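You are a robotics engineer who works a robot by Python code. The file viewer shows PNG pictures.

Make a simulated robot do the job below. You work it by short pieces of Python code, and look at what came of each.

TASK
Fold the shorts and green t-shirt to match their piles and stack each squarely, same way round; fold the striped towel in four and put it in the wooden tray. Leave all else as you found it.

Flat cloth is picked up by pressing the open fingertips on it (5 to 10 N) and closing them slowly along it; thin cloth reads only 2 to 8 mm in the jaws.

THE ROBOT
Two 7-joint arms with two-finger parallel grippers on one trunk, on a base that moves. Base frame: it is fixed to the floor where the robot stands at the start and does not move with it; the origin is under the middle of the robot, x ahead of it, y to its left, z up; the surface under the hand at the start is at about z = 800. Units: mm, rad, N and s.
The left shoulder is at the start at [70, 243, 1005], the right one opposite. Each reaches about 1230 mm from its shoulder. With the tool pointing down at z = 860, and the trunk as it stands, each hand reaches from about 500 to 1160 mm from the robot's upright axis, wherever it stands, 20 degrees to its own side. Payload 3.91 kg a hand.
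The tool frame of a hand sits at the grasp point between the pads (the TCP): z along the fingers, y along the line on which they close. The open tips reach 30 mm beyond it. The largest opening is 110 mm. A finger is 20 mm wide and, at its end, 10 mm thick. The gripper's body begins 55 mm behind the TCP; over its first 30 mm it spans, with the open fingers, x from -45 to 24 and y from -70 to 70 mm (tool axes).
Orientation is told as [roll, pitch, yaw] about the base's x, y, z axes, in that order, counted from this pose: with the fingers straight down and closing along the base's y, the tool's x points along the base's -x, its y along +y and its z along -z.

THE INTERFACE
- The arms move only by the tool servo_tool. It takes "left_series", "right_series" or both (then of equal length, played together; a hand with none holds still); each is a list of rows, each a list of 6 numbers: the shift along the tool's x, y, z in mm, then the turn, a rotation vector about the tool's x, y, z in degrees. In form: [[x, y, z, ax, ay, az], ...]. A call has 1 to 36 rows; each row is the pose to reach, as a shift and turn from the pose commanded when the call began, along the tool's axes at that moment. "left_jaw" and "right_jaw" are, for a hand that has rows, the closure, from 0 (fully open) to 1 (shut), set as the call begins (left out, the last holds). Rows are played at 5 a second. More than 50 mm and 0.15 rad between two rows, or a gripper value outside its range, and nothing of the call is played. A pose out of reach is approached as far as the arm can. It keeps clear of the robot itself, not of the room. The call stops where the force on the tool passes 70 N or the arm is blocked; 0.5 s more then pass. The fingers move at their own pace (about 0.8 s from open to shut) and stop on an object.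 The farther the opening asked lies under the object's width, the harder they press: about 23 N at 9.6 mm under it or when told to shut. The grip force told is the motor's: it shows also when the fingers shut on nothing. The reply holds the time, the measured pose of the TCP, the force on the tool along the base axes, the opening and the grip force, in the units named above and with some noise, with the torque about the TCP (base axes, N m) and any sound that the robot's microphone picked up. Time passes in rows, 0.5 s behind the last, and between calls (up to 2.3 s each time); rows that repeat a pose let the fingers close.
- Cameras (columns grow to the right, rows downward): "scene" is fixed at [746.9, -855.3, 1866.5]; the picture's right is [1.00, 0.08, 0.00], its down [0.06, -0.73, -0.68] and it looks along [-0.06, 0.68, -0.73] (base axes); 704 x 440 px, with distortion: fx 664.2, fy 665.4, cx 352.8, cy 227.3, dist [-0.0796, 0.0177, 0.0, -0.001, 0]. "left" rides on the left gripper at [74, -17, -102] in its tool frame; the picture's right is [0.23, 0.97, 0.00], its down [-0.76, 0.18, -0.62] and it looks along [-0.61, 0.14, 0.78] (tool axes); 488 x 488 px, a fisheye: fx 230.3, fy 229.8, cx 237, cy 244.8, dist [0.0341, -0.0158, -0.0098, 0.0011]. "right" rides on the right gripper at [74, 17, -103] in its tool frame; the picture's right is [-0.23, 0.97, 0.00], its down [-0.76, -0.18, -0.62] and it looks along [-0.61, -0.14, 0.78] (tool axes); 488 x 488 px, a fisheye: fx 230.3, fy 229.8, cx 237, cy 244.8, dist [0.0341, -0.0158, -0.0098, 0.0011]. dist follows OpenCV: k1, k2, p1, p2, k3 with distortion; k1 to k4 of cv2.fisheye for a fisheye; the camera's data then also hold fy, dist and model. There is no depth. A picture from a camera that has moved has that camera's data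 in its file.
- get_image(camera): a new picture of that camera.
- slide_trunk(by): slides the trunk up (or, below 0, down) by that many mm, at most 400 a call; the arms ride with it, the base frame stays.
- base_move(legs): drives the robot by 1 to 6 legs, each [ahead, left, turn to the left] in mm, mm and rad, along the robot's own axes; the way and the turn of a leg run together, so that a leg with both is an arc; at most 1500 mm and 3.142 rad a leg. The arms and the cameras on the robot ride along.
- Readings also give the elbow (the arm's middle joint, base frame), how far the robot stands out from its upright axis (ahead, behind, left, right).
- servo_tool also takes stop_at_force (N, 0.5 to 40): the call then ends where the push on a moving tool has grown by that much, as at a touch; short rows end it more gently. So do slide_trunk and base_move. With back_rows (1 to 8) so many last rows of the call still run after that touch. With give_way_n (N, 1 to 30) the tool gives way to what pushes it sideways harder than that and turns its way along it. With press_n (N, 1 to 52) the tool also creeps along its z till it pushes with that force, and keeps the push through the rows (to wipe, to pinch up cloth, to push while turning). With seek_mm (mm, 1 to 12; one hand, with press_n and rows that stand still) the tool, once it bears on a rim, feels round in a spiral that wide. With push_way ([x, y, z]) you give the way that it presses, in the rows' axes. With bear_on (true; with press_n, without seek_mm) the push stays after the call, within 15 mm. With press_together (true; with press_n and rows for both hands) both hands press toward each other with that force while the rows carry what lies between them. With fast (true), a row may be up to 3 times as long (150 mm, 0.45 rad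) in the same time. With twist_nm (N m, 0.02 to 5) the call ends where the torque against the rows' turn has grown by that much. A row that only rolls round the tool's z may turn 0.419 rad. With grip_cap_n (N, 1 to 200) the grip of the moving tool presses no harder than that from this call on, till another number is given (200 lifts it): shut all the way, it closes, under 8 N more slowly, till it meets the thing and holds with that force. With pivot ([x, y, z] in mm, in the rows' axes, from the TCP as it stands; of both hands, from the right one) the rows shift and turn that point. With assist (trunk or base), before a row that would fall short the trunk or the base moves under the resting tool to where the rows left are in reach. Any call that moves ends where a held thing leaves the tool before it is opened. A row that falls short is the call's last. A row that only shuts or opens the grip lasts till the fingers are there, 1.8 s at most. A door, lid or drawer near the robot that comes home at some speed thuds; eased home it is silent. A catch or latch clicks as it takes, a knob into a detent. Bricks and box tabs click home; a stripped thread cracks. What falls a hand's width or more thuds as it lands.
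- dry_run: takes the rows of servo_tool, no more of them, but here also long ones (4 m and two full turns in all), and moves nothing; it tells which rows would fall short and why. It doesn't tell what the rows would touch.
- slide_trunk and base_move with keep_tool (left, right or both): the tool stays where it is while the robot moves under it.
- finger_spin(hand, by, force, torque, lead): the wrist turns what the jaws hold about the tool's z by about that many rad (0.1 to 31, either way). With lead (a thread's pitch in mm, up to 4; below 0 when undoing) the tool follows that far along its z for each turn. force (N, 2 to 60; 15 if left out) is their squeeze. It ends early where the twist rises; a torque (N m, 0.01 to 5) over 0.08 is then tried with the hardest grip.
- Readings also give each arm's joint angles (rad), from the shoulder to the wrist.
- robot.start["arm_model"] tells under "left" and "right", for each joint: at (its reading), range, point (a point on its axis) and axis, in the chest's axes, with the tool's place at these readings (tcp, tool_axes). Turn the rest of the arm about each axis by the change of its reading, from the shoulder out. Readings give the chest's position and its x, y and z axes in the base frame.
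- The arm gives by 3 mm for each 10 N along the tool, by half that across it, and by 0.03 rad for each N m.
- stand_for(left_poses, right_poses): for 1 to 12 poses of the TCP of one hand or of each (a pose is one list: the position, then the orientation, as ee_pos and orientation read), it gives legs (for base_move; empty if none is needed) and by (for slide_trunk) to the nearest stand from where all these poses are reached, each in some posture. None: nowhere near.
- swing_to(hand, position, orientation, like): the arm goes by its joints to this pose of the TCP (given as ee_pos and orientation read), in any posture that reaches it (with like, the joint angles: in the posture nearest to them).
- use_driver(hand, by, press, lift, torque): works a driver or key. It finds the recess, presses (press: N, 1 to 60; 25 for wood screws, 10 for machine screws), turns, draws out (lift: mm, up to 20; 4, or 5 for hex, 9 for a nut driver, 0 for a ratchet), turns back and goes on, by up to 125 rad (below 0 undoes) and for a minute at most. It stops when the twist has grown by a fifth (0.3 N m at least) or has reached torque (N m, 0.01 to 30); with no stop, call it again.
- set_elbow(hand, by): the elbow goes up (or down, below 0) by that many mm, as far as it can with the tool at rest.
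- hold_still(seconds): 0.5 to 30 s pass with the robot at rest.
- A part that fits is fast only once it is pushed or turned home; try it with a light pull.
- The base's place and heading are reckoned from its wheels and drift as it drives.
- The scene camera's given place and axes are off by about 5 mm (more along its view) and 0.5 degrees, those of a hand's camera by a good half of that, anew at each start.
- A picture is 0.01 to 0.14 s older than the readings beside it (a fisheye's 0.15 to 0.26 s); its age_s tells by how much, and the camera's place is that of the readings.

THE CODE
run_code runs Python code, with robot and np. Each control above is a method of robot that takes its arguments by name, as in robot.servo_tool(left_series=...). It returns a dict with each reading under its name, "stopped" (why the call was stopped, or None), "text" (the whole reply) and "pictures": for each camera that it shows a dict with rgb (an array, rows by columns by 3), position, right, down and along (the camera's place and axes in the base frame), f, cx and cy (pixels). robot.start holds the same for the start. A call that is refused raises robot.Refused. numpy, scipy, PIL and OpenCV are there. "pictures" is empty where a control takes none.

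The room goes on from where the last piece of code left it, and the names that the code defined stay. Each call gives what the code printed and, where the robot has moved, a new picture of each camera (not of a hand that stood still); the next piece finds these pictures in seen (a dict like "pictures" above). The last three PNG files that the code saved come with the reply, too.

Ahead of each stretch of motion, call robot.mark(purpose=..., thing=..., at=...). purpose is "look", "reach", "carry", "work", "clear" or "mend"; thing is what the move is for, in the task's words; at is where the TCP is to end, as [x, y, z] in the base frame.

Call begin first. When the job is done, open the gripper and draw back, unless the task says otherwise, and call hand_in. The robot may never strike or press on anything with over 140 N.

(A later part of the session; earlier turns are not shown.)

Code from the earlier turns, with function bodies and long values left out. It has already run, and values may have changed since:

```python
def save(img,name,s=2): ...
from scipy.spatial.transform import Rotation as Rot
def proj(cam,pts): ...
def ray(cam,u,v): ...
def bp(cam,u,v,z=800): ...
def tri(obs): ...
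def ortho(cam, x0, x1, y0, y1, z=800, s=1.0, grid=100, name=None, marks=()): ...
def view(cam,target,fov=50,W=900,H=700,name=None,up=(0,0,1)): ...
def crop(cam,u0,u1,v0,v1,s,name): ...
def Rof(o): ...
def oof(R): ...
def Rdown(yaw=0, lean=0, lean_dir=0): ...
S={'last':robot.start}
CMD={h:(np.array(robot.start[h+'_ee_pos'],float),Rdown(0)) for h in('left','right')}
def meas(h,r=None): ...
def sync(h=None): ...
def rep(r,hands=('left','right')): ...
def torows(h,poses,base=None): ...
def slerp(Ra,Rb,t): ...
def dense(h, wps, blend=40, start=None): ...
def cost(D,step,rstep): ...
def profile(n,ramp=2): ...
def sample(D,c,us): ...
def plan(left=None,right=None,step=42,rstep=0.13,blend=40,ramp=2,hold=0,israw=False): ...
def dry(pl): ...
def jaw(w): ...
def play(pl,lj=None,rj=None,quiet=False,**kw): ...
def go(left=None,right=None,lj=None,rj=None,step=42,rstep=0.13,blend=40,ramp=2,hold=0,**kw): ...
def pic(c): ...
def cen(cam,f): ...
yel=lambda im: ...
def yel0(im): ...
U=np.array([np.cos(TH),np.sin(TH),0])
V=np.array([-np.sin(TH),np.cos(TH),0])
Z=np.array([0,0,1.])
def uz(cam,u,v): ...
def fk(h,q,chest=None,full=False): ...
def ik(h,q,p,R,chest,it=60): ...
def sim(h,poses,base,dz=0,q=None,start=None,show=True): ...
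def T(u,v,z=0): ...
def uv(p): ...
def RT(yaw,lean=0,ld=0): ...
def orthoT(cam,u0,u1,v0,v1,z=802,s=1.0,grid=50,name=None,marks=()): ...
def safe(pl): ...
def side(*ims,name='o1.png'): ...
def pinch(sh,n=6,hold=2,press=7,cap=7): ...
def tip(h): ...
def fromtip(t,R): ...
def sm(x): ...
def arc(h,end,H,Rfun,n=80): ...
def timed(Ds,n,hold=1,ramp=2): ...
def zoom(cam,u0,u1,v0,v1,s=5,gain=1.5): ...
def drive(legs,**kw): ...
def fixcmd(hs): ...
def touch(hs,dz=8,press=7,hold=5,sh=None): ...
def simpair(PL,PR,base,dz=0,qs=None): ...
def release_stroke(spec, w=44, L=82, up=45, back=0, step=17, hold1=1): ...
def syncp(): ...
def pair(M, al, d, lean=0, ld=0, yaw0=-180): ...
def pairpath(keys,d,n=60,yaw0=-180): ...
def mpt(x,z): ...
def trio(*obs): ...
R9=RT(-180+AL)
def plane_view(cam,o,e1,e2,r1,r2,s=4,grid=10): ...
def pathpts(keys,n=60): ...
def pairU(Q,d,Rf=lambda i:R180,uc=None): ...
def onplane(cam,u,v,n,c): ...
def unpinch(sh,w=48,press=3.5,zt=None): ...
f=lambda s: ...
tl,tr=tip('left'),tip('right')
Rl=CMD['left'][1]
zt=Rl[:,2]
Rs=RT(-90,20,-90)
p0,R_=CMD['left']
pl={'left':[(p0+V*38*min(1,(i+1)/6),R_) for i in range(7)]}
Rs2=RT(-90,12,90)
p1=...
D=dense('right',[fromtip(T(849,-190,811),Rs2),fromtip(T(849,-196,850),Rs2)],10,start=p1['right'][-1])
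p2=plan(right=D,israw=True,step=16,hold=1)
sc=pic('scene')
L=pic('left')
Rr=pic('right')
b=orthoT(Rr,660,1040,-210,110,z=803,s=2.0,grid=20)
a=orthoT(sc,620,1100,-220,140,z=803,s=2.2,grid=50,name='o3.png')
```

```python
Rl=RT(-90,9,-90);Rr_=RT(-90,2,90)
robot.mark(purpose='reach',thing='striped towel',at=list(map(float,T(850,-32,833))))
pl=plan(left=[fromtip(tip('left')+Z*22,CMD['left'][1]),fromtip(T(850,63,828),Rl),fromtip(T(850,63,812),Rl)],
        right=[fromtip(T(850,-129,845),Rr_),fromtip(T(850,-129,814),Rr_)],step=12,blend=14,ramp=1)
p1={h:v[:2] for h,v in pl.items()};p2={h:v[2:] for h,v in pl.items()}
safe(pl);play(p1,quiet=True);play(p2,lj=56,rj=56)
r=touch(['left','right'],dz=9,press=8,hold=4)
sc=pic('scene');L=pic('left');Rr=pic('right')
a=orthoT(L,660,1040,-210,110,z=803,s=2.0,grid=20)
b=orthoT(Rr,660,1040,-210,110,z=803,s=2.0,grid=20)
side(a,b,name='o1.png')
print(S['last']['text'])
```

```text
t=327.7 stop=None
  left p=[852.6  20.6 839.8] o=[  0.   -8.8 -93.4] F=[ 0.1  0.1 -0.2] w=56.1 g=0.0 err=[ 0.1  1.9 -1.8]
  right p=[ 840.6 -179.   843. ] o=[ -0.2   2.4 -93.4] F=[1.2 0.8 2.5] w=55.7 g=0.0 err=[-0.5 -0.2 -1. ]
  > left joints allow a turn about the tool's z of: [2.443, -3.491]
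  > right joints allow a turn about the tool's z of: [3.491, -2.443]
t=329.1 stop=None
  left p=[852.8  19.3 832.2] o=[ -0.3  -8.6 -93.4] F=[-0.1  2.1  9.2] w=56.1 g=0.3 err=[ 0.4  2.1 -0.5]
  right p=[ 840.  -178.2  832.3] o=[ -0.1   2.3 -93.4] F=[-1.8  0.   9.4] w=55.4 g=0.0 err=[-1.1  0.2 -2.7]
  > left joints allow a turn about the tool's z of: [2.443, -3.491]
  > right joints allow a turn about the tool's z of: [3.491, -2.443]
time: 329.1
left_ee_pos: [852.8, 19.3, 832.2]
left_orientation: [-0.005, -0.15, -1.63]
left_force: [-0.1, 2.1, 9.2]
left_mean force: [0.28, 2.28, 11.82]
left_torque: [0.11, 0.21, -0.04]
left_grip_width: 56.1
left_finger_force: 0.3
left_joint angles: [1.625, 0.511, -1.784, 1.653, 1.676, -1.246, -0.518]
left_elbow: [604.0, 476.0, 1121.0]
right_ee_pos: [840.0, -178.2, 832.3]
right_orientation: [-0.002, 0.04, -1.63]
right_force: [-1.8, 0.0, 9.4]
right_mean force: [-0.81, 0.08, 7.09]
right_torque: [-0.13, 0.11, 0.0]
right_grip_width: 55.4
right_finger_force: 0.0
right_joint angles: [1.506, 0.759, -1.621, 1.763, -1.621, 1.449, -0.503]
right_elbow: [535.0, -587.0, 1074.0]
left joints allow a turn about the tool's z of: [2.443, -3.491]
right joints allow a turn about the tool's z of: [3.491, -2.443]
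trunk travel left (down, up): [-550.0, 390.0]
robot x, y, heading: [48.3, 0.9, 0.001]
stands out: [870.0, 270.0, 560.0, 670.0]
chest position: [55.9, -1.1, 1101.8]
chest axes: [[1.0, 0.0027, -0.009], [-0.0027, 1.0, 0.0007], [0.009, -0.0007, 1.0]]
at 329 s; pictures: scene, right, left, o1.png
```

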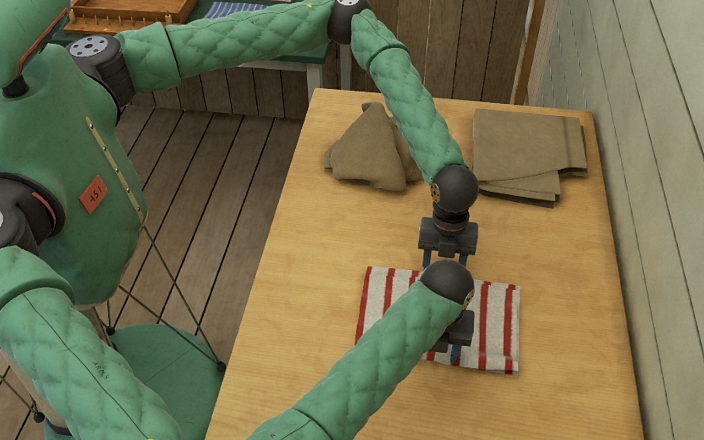

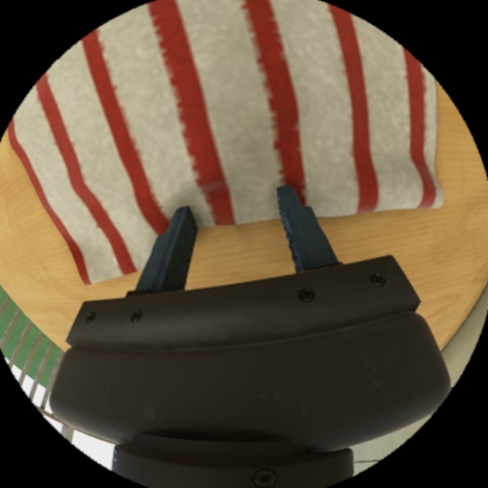

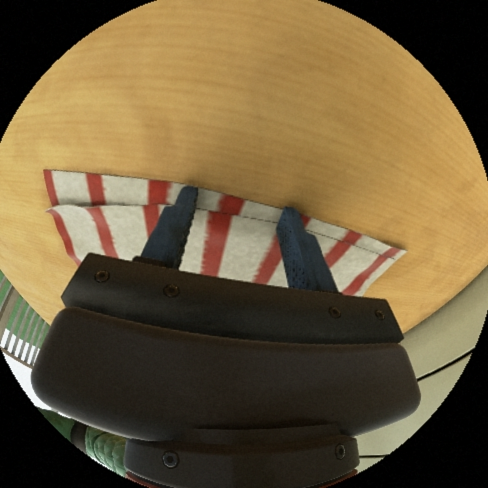

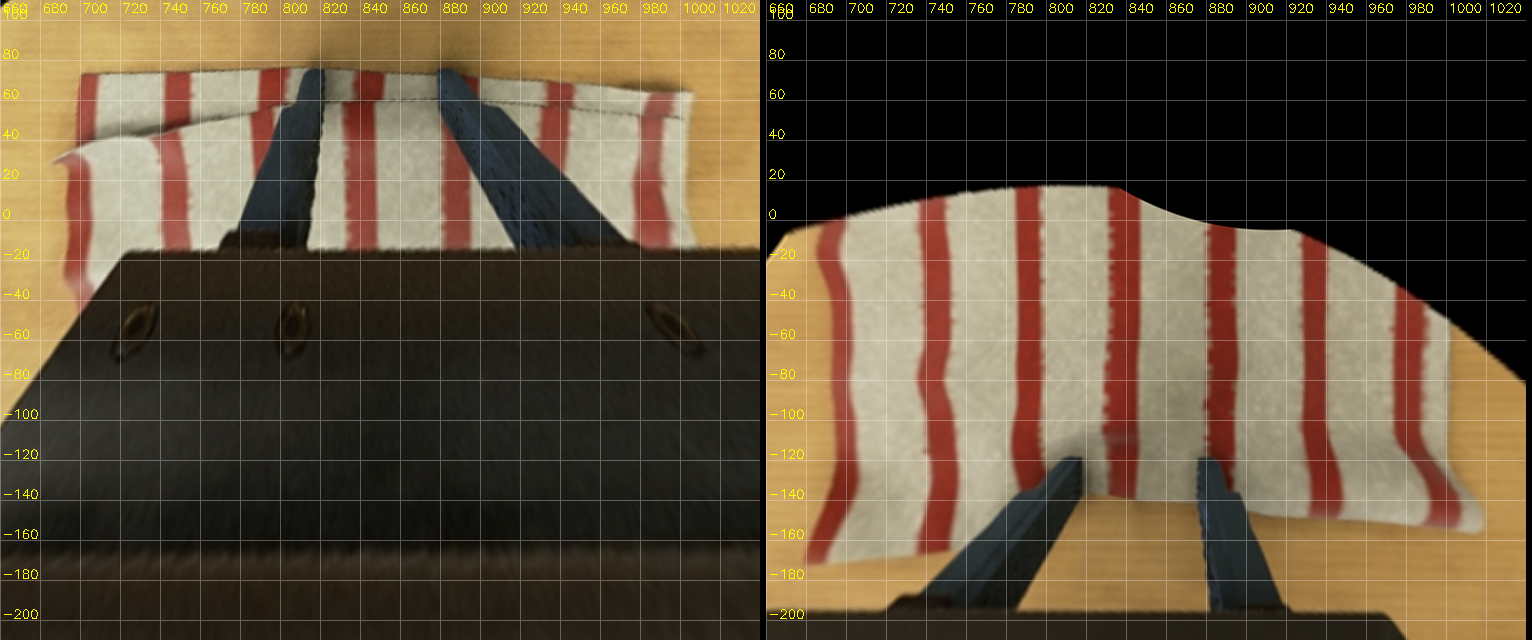

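```python
robot.mark(purpose='work',thing='striped towel',at=list(map(float,T(850,-32,880))))
r=pinch({'left':[0,0,0],'right':[0,0,0]},n=1,hold=17,press=8,cap=7)
fixcmd(['left','right'])
pl=plan(left=[(CMD['left'][0]+Z*45,CMD['left'][1])],right=[(CMD['right'][0]+Z*45,CMD['right'][1])],step=14,ramp=3,hold=1)
pl={h:[CMD[h]]*2+v for h,v in pl.items()}
play(pl,lj=0,rj=0,grip_cap_n=200)
sc=pic('scene');L=pic('left');Rr=pic('right')
side(zoom(L,60,440,100,320,2.1,1.2),zoom(Rr,60,440,40,300,2.1,1.2),name='o1.png')
crop(sc,340,540,230,400,5,'o2.png')
```

```text
t=337.3 stop=None
  left p=[852.5  19.2 832.4] o=[ -0.2  -8.8 -93.2] F=[ 0.  -0.7  8.4] w=4.9 g=7.3 err=[-0.3 -0.1  0.2]
  right p=[ 840.2 -178.   832.4] o=[  0.4   2.  -93.4] F=[2.  0.8 8.2] w=3.1 g=7.3 err=[0.2 0.2 0.1]
  > left joints allow a turn about the tool's z of: [2.443, -3.491]
  > right joints allow a turn about the tool's z of: [3.491, -2.443]
t=339.7 stop=None
  left p=[852.8  18.5 874.1] o=[ -0.2  -8.8 -93.2] F=[ 0.2  0.  -0.1] w=4.6 g=6.3 err=[ 0.3 -0.3 -0.9]
  right p=[ 839.8 -178.8  874.3] o=[  0.1   2.  -93.4] F=[ 0.6  0.6 -0.5] w=2.9 g=6.9 err=[-0.4 -0.9 -0.7]
  > left joints allow a turn about the tool's z of: [2.443, -3.84]
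  > right joints allow a turn about the tool's z of: [3.491, -2.443]
at 340 s; pictures: scene, right, left, o1.png, o2.png
```

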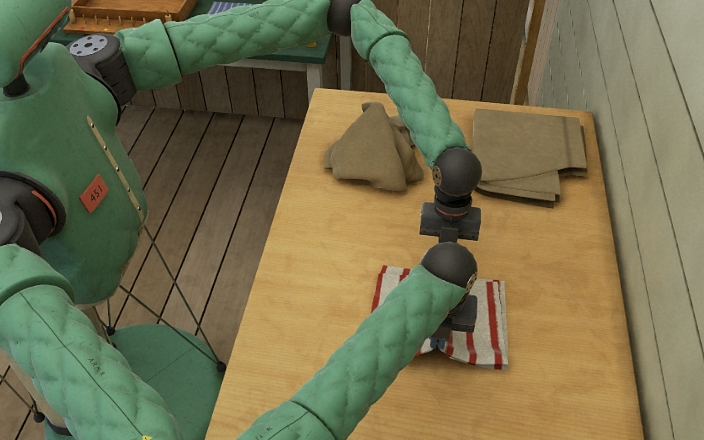

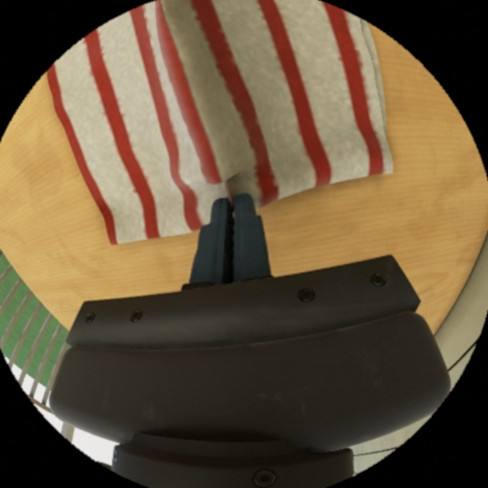

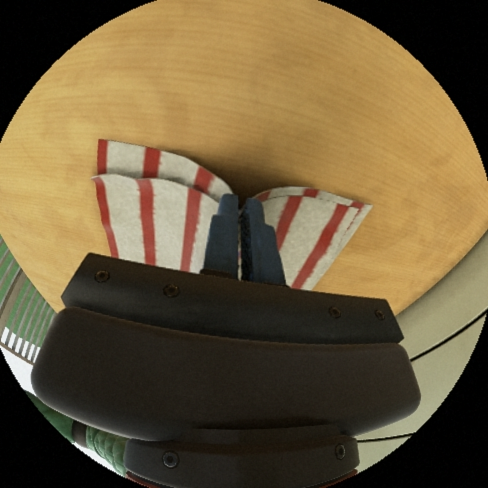

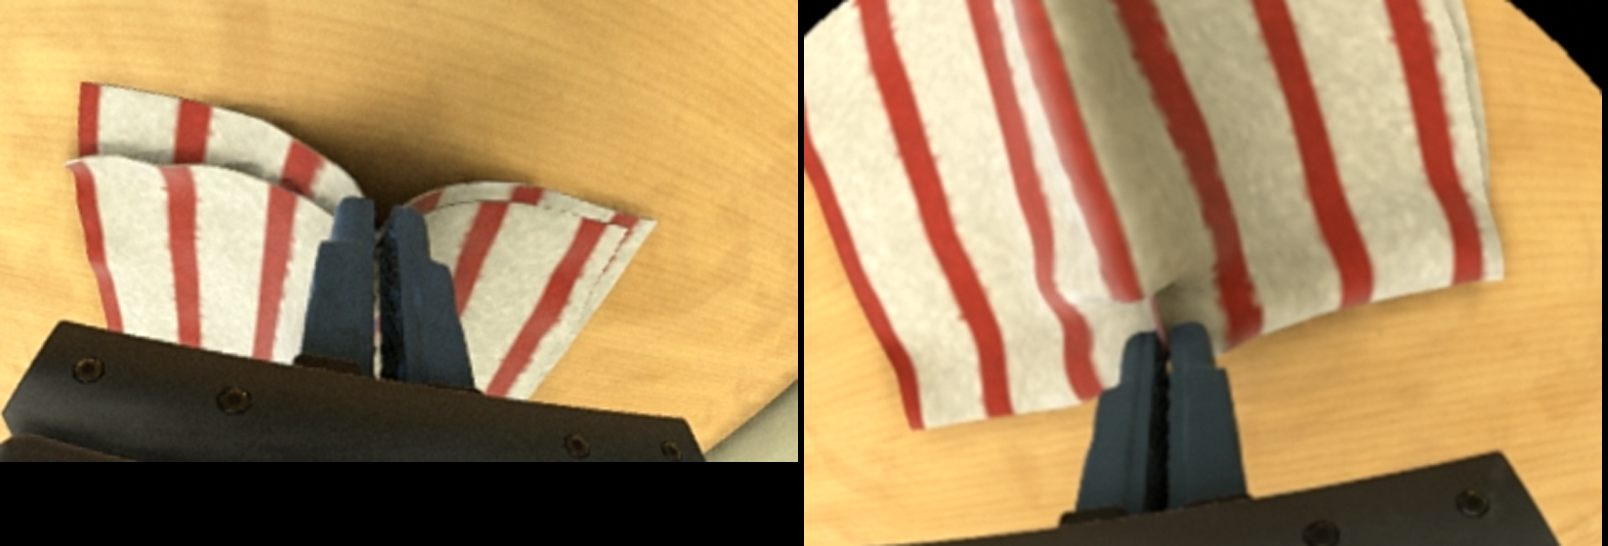

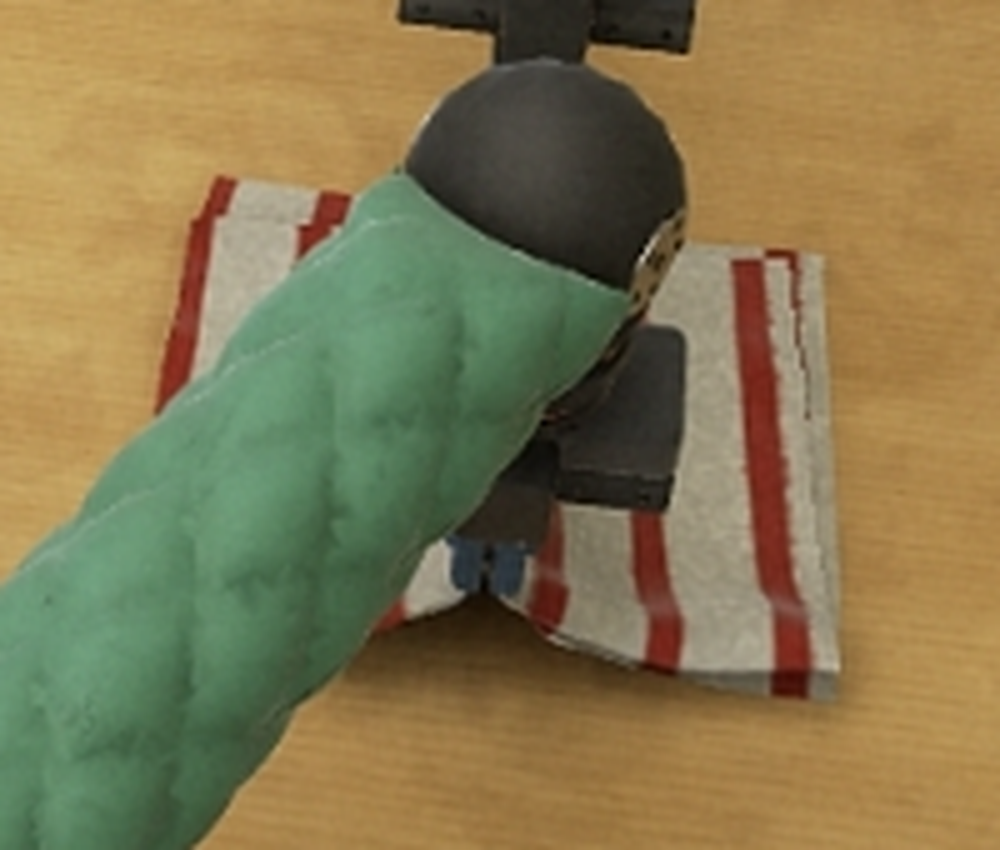

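```python
def rigid(keys,n=60,hs=('left','right')):
    # keys: (midpoint of tips, turn about Z in deg[, rotvec deg about base axes after the turn])
    from scipy.interpolate import PchipInterpolator as PI
    M0=np.mean([tip(h) for h in hs],0)
    K=np.array([np.r_[M0,0,0,0,0]]+[np.r_[k[0],k[1],k[2] if len(k)>2 else [0,0,0]] for k in keys],float)
    s=np.r_[0,np.cumsum(np.maximum(np.linalg.norm(np.diff(K[:,:3],axis=0),axis=1),np.abs(np.diff(K[:,3]))*3)+1e-3)]
    Q=PI(s,K)(np.linspace(0,s[-1],n));out={h:[] for h in hs}
    for q in Q:
        G=Rot.from_rotvec(np.radians(q[4:7])).as_matrix()@Rot.from_euler('z',q[3],degrees=True).as_matrix()
        for h in hs: out[h].append(fromtip(q[:3]+G@(tip(h)-M0),G@CMD[h][1]))
    return out
print(np.linalg.norm(tip('left')-tip('right')))
D=rigid([(T(845,-30,950),0),(T(800,10,1020),-35),(T(738,60,1030),-90)])
pl=plan(**D,israw=True,step=34,rstep=.11,hold=1)
safe(pl)
robot.mark(purpose='carry',thing='striped towel',at=list(map(float,T(738,60,1060))))
play(pl)
sc=pic('scene');L=pic('left');Rr=pic('right')
crop(sc,300,540,130,330,4,'o2.png')
print(S['last']['text'].split('stands out')[1][:40])
```

```text
191.37394007555076
t=345.0 stop=None
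  left p=[ 840.5   11.9 1058.8] o=[ -0.3  -9.  176.7] F=[ 0.   0.1 -0.2] w=4.3 g=6.3 err=[ 0.1  0.7 -1. ]
  right p=[ 643.7   21.7 1060.3] o=[-1.000e-01  1.900e+00  1.768e+02] F=[ 0.6  0.4 -1. ] w=2.9 g=7.4 err=[ 0.  -1.7  0.5]
  > left joints allow a turn about the tool's z of: [0.873, -5.585]
  > right joints allow a turn about the tool's z of: [1.396, -4.538]
: [910.0, 270.0, 520.0, 550.0]
chest pos
at 345 s; pictures: scene, right, left, o2.png
```

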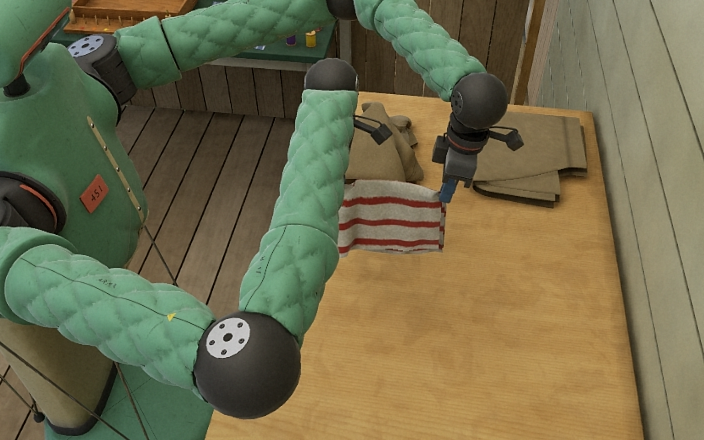

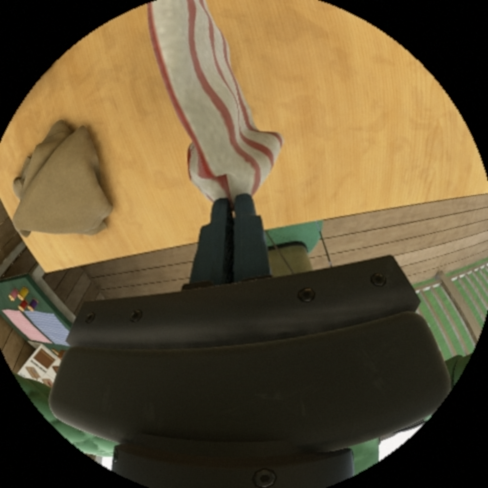

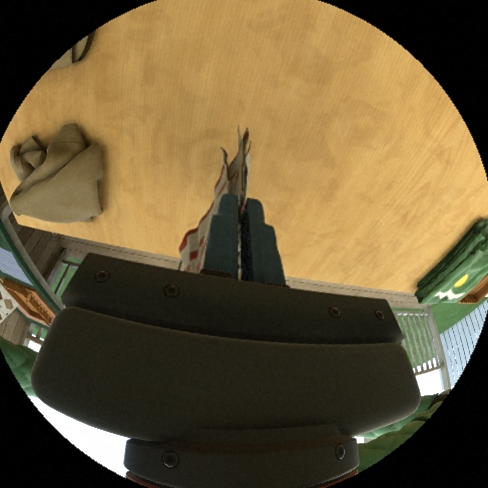

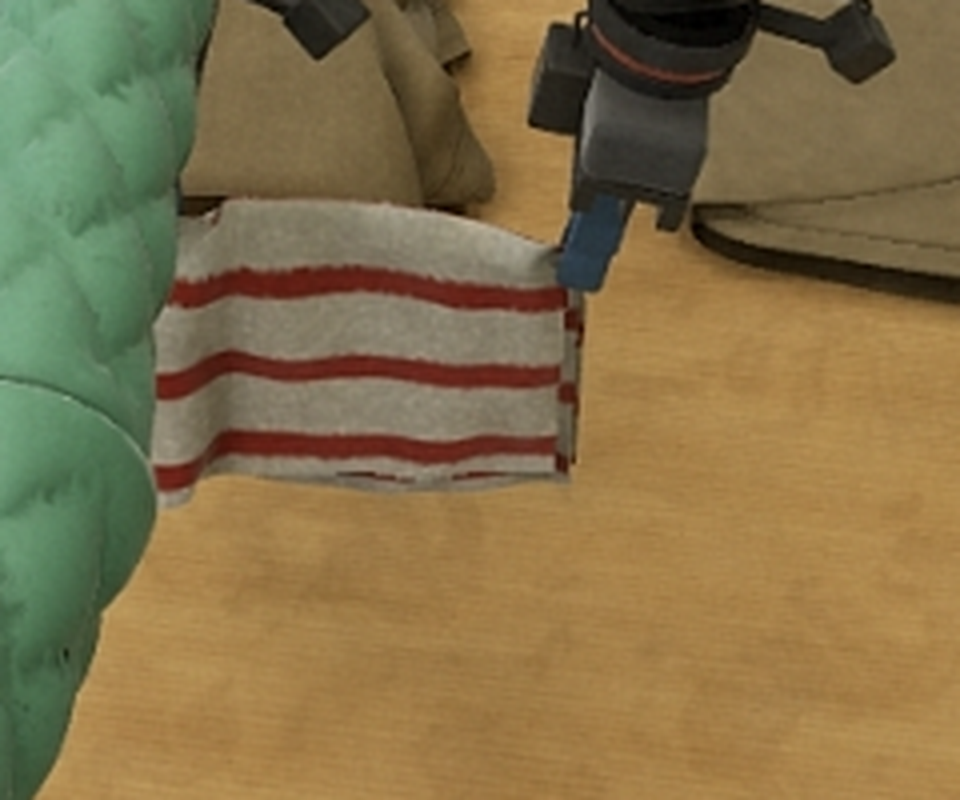

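```python
robot.mark(purpose='carry',thing='striped towel',at=[635,-945,1060])
r=drive([[-105,-962,0]])
sc=pic('scene');L=pic('left');Rr=pic('right')
a=orthoT(L,440,920,-1300,-800,z=850,s=1.6,grid=50)
b=orthoT(Rr,440,920,-1300,-800,z=850,s=1.6,grid=50)
side(a,b,name='o1.png')
print(uv(tip('left')),uv(tip('right')))
```

```text
t=350.9 stop=None
  left p=[ 741.7 -946.5 1058.7] o=[-1.000e-01 -9.100e+00  1.773e+02] F=[ 0.   0.  -0.2] w=4.3 g=6.1 err=[0. 0. 0.]
  right p=[ 543.9 -937.8 1059.8] o=[-1.000e-01  1.800e+00  1.773e+02] F=[ 0.5  0.4 -0.7] w=2.9 g=6.3 err=[0. 0. 0.]
  base [-52.7, -965.7, 0.011]
[ 790.20419687 -902.22280731] [ 597.91086103 -904.86658308]
at 351 s; pictures: scene, right, left, o1.png
```

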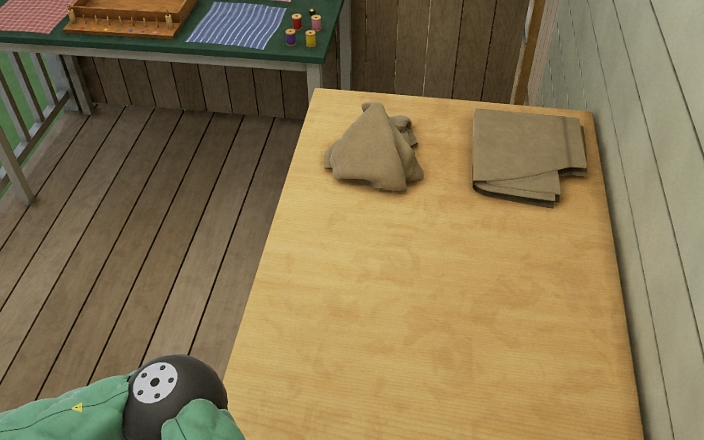

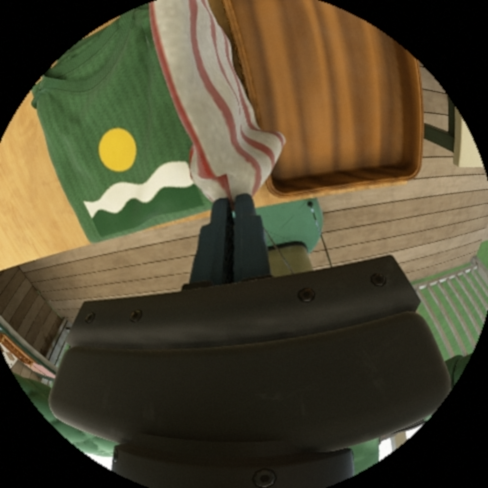

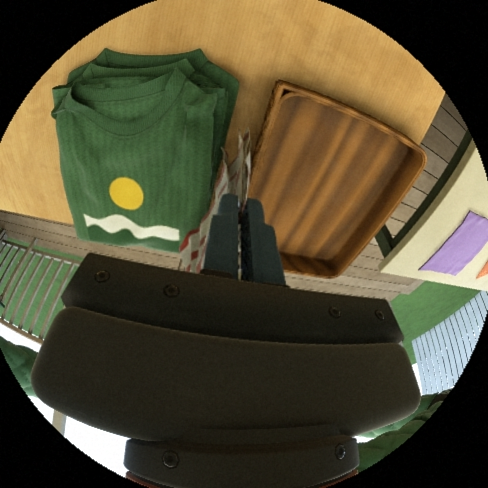

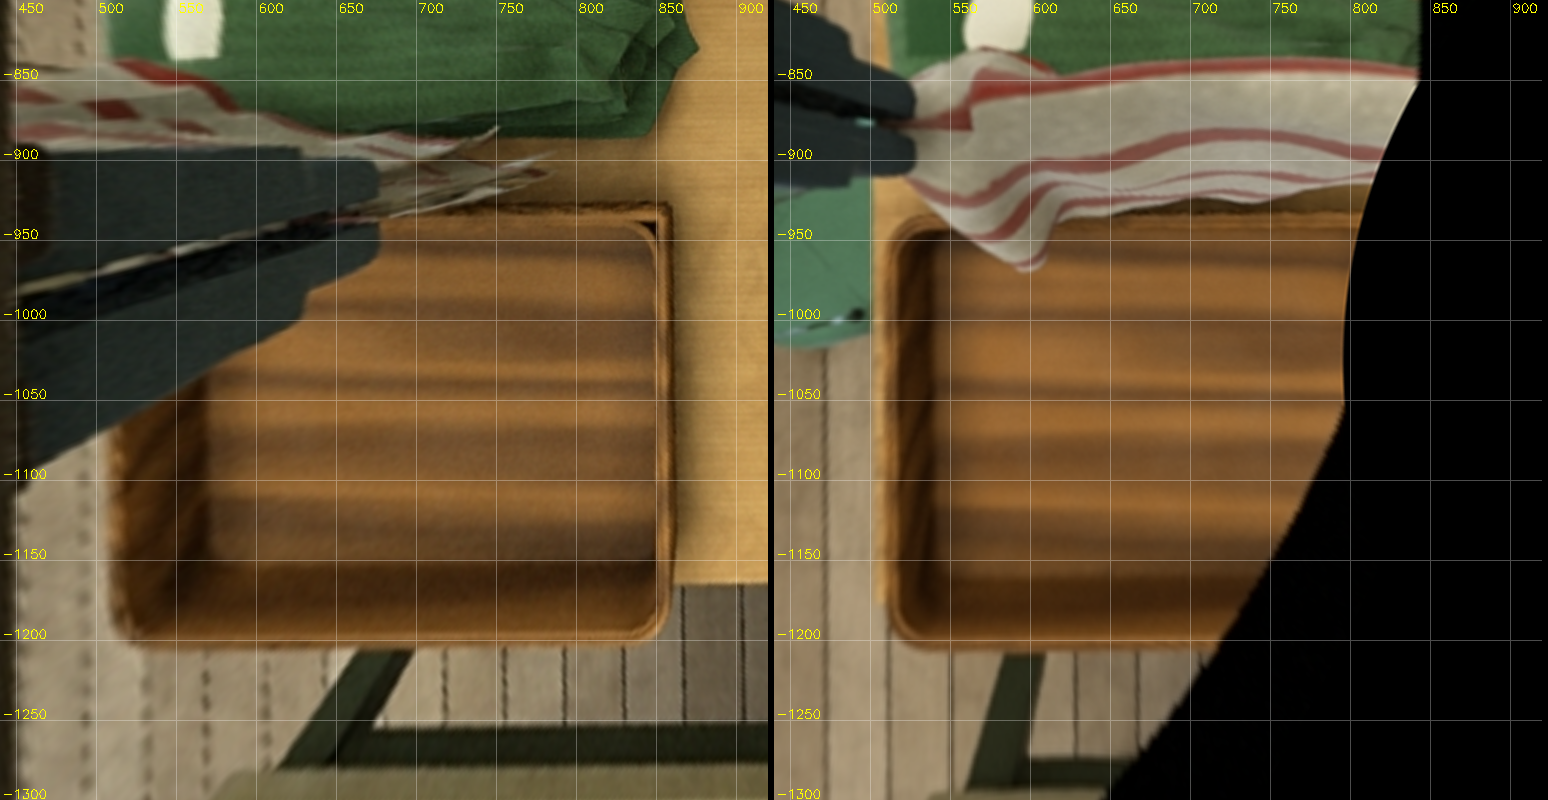

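```python
D=rigid([(T(692,-930,978),0),(T(690,-985,946),0,U*3),(T(690,-1050,896),0,U*12),(T(690,-1116,828),0,U*22)])
pl=plan(**D,israw=True,step=24,hold=1)
safe(pl)
robot.mark(purpose='carry',thing='striped towel',at=list(map(float,T(690,-1127,856))))
play(pl)
L=pic('left');Rr=pic('right')
a=orthoT(L,480,880,-1220,-900,z=816,s=1.9,grid=50)
b=orthoT(Rr,480,880,-1220,-900,z=816,s=1.9,grid=50)
side(a,b,name='o1.png')
```

```text
t=355.3 stop=None
  left p=[  724.7 -1171.2   855.7] o=[ -22.6   -8.  -179.6] F=[0.1 0.3 0.1] w=4.2 g=5.7 err=[-0.1 -1.8  0.1]
  right p=[  527.1 -1161.7   855.5] o=[-21.9   2.1 176.8] F=[0.7 0.4 0. ] w=2.9 g=7.0 err=[ 0.1 -0.8 -0.1]
  > left joints allow a turn about the tool's z of: [1.047, -5.061]
  > right joints allow a turn about the tool's z of: [1.745, -4.189]
at 355 s; pictures: scene, right, left, o1.png
```

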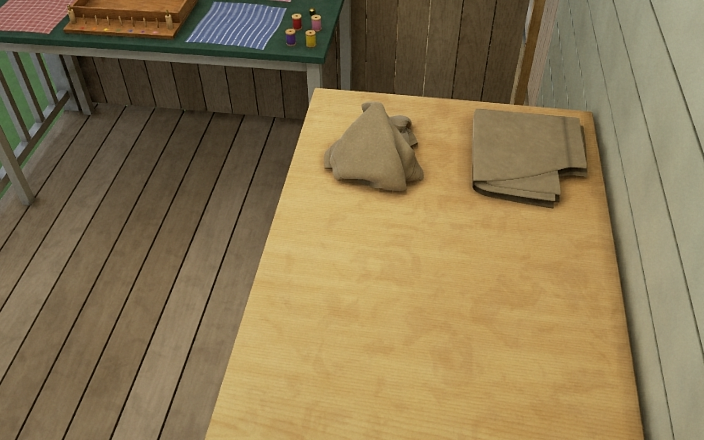

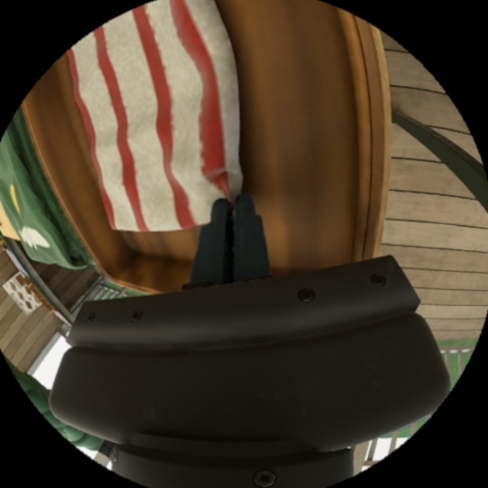

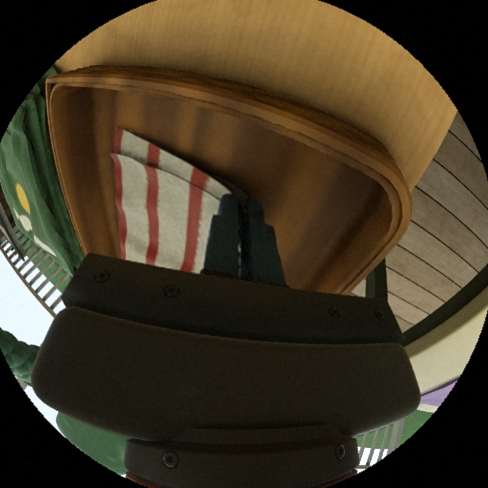

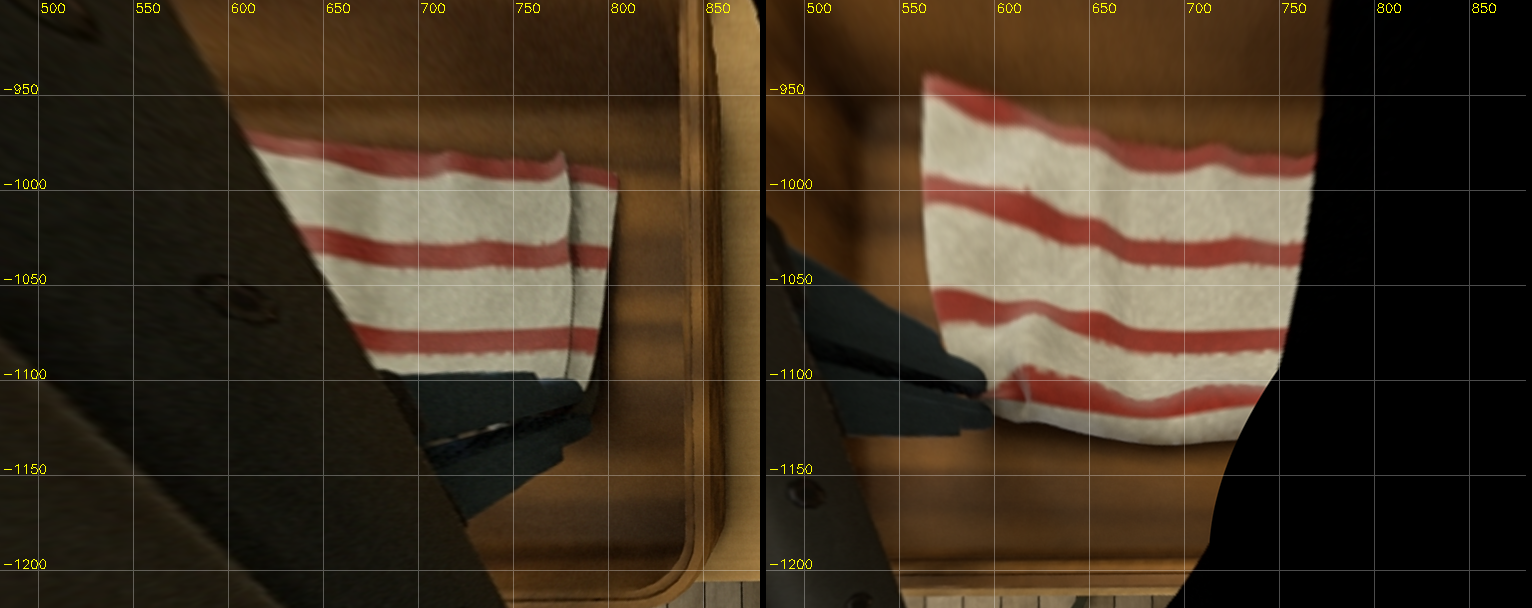

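```python
robot.mark(purpose='clear',thing='striped towel',at=list(map(float,T(690,-1075,990))))
tl,tr=tip('left'),tip('right');Rl=CMD['left'][1];Rq=CMD['right'][1]
p1=plan(left=[CMD['left']],right=[CMD['right']],ramp=0,hold=1)
p2=plan(left=[fromtip(tl-Rq[:,2]*50+Z*8,Rl),fromtip(T(800,-1040,965),RT(-180))],
        right=[fromtip(tr-Rq[:,2]*50+Z*8,Rq),fromtip(T(600,-1090,965),RT(-180))],step=30,hold=1)
play(safe({h:p1[h]+p2[h] for h in p1}),lj=36,rj=36)
L=pic('left');Rr=pic('right')
a=orthoT(L,480,880,-1220,-900,z=816,s=1.9,grid=50)
b=orthoT(Rr,480,880,-1220,-900,z=816,s=1.9,grid=50)
side(a,b,name='o1.png')
```

```text
t=358.6 stop=None
  left p=[  738.3 -1085.9   995. ] o=[-1.000e-01  0.000e+00  1.769e+02] F=[ 0.1 -0.1 -0.2] w=36.3 g=0.0 err=[-0.5 -1.6  0. ]
  right p=[  536.2 -1123.8   994.9] o=[ -0.2   0.  176.7] F=[ 0.4  0.7 -0.2] w=35.8 g=0.0 err=[-0.1 -1.1 -0.1]
  > left joints allow a turn about the tool's z of: [1.047, -5.061]
  > right joints allow a turn about the tool's z of: [1.571, -4.363]
at 359 s; pictures: scene, right, left, o1.png
```

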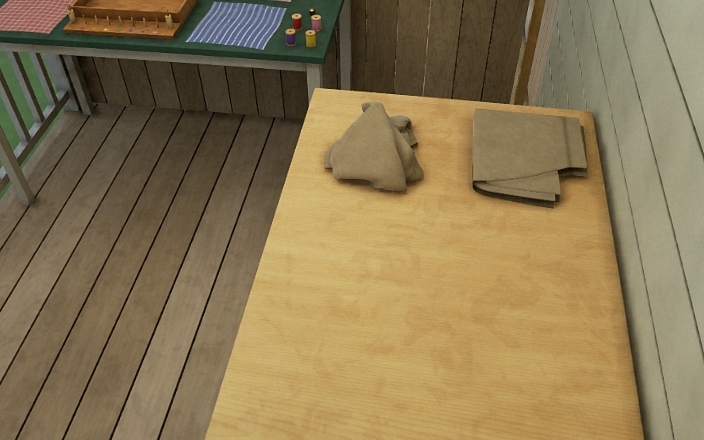

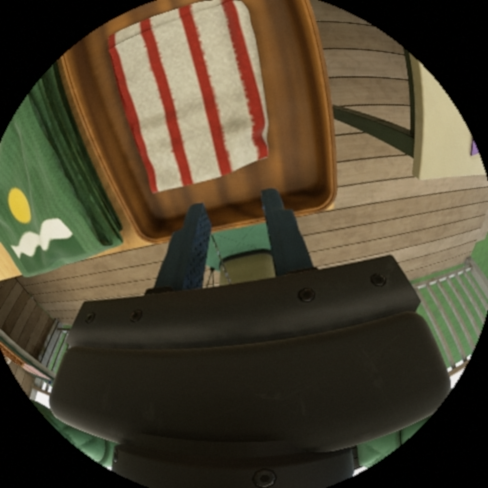

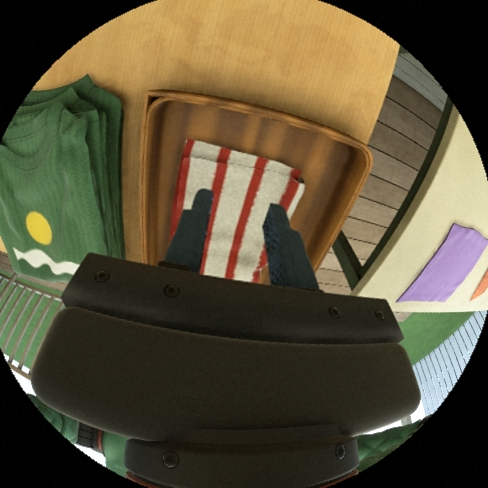

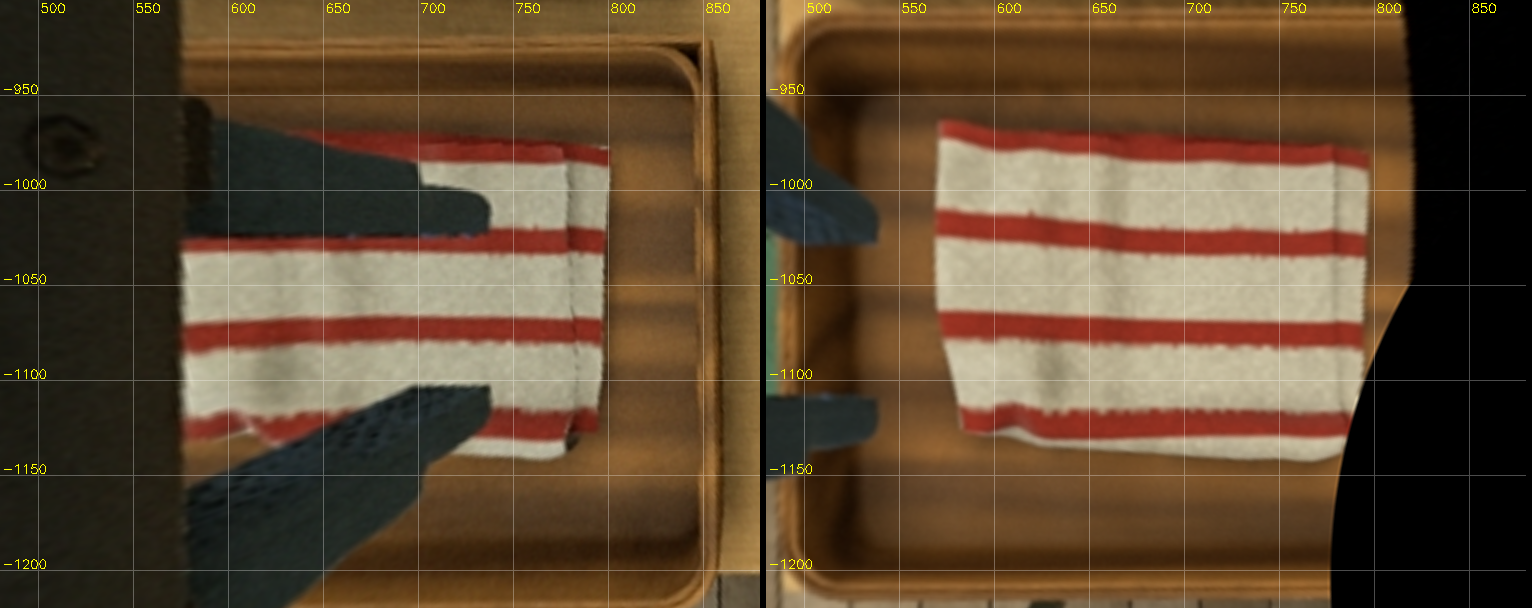

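```python
ims=[pic('scene') for i in range(8)]
SC=dict(ims[0]);SC['rgb']=np.mean([i['rgb'].astype(float) for i in ims],0).astype(np.uint8)
save(zoom(SC,310,440,90,205,10,1.5),'o1.png',1)
save(zoom(SC,460,600,95,220,10,1.5),'o2.png',1)
a=orthoT(SC,480,1260,230,720,z=800,s=2,grid=50,name='o3.png')
```

```text
at 359 s; pictures: o1.png, o2.png, o3.png
```

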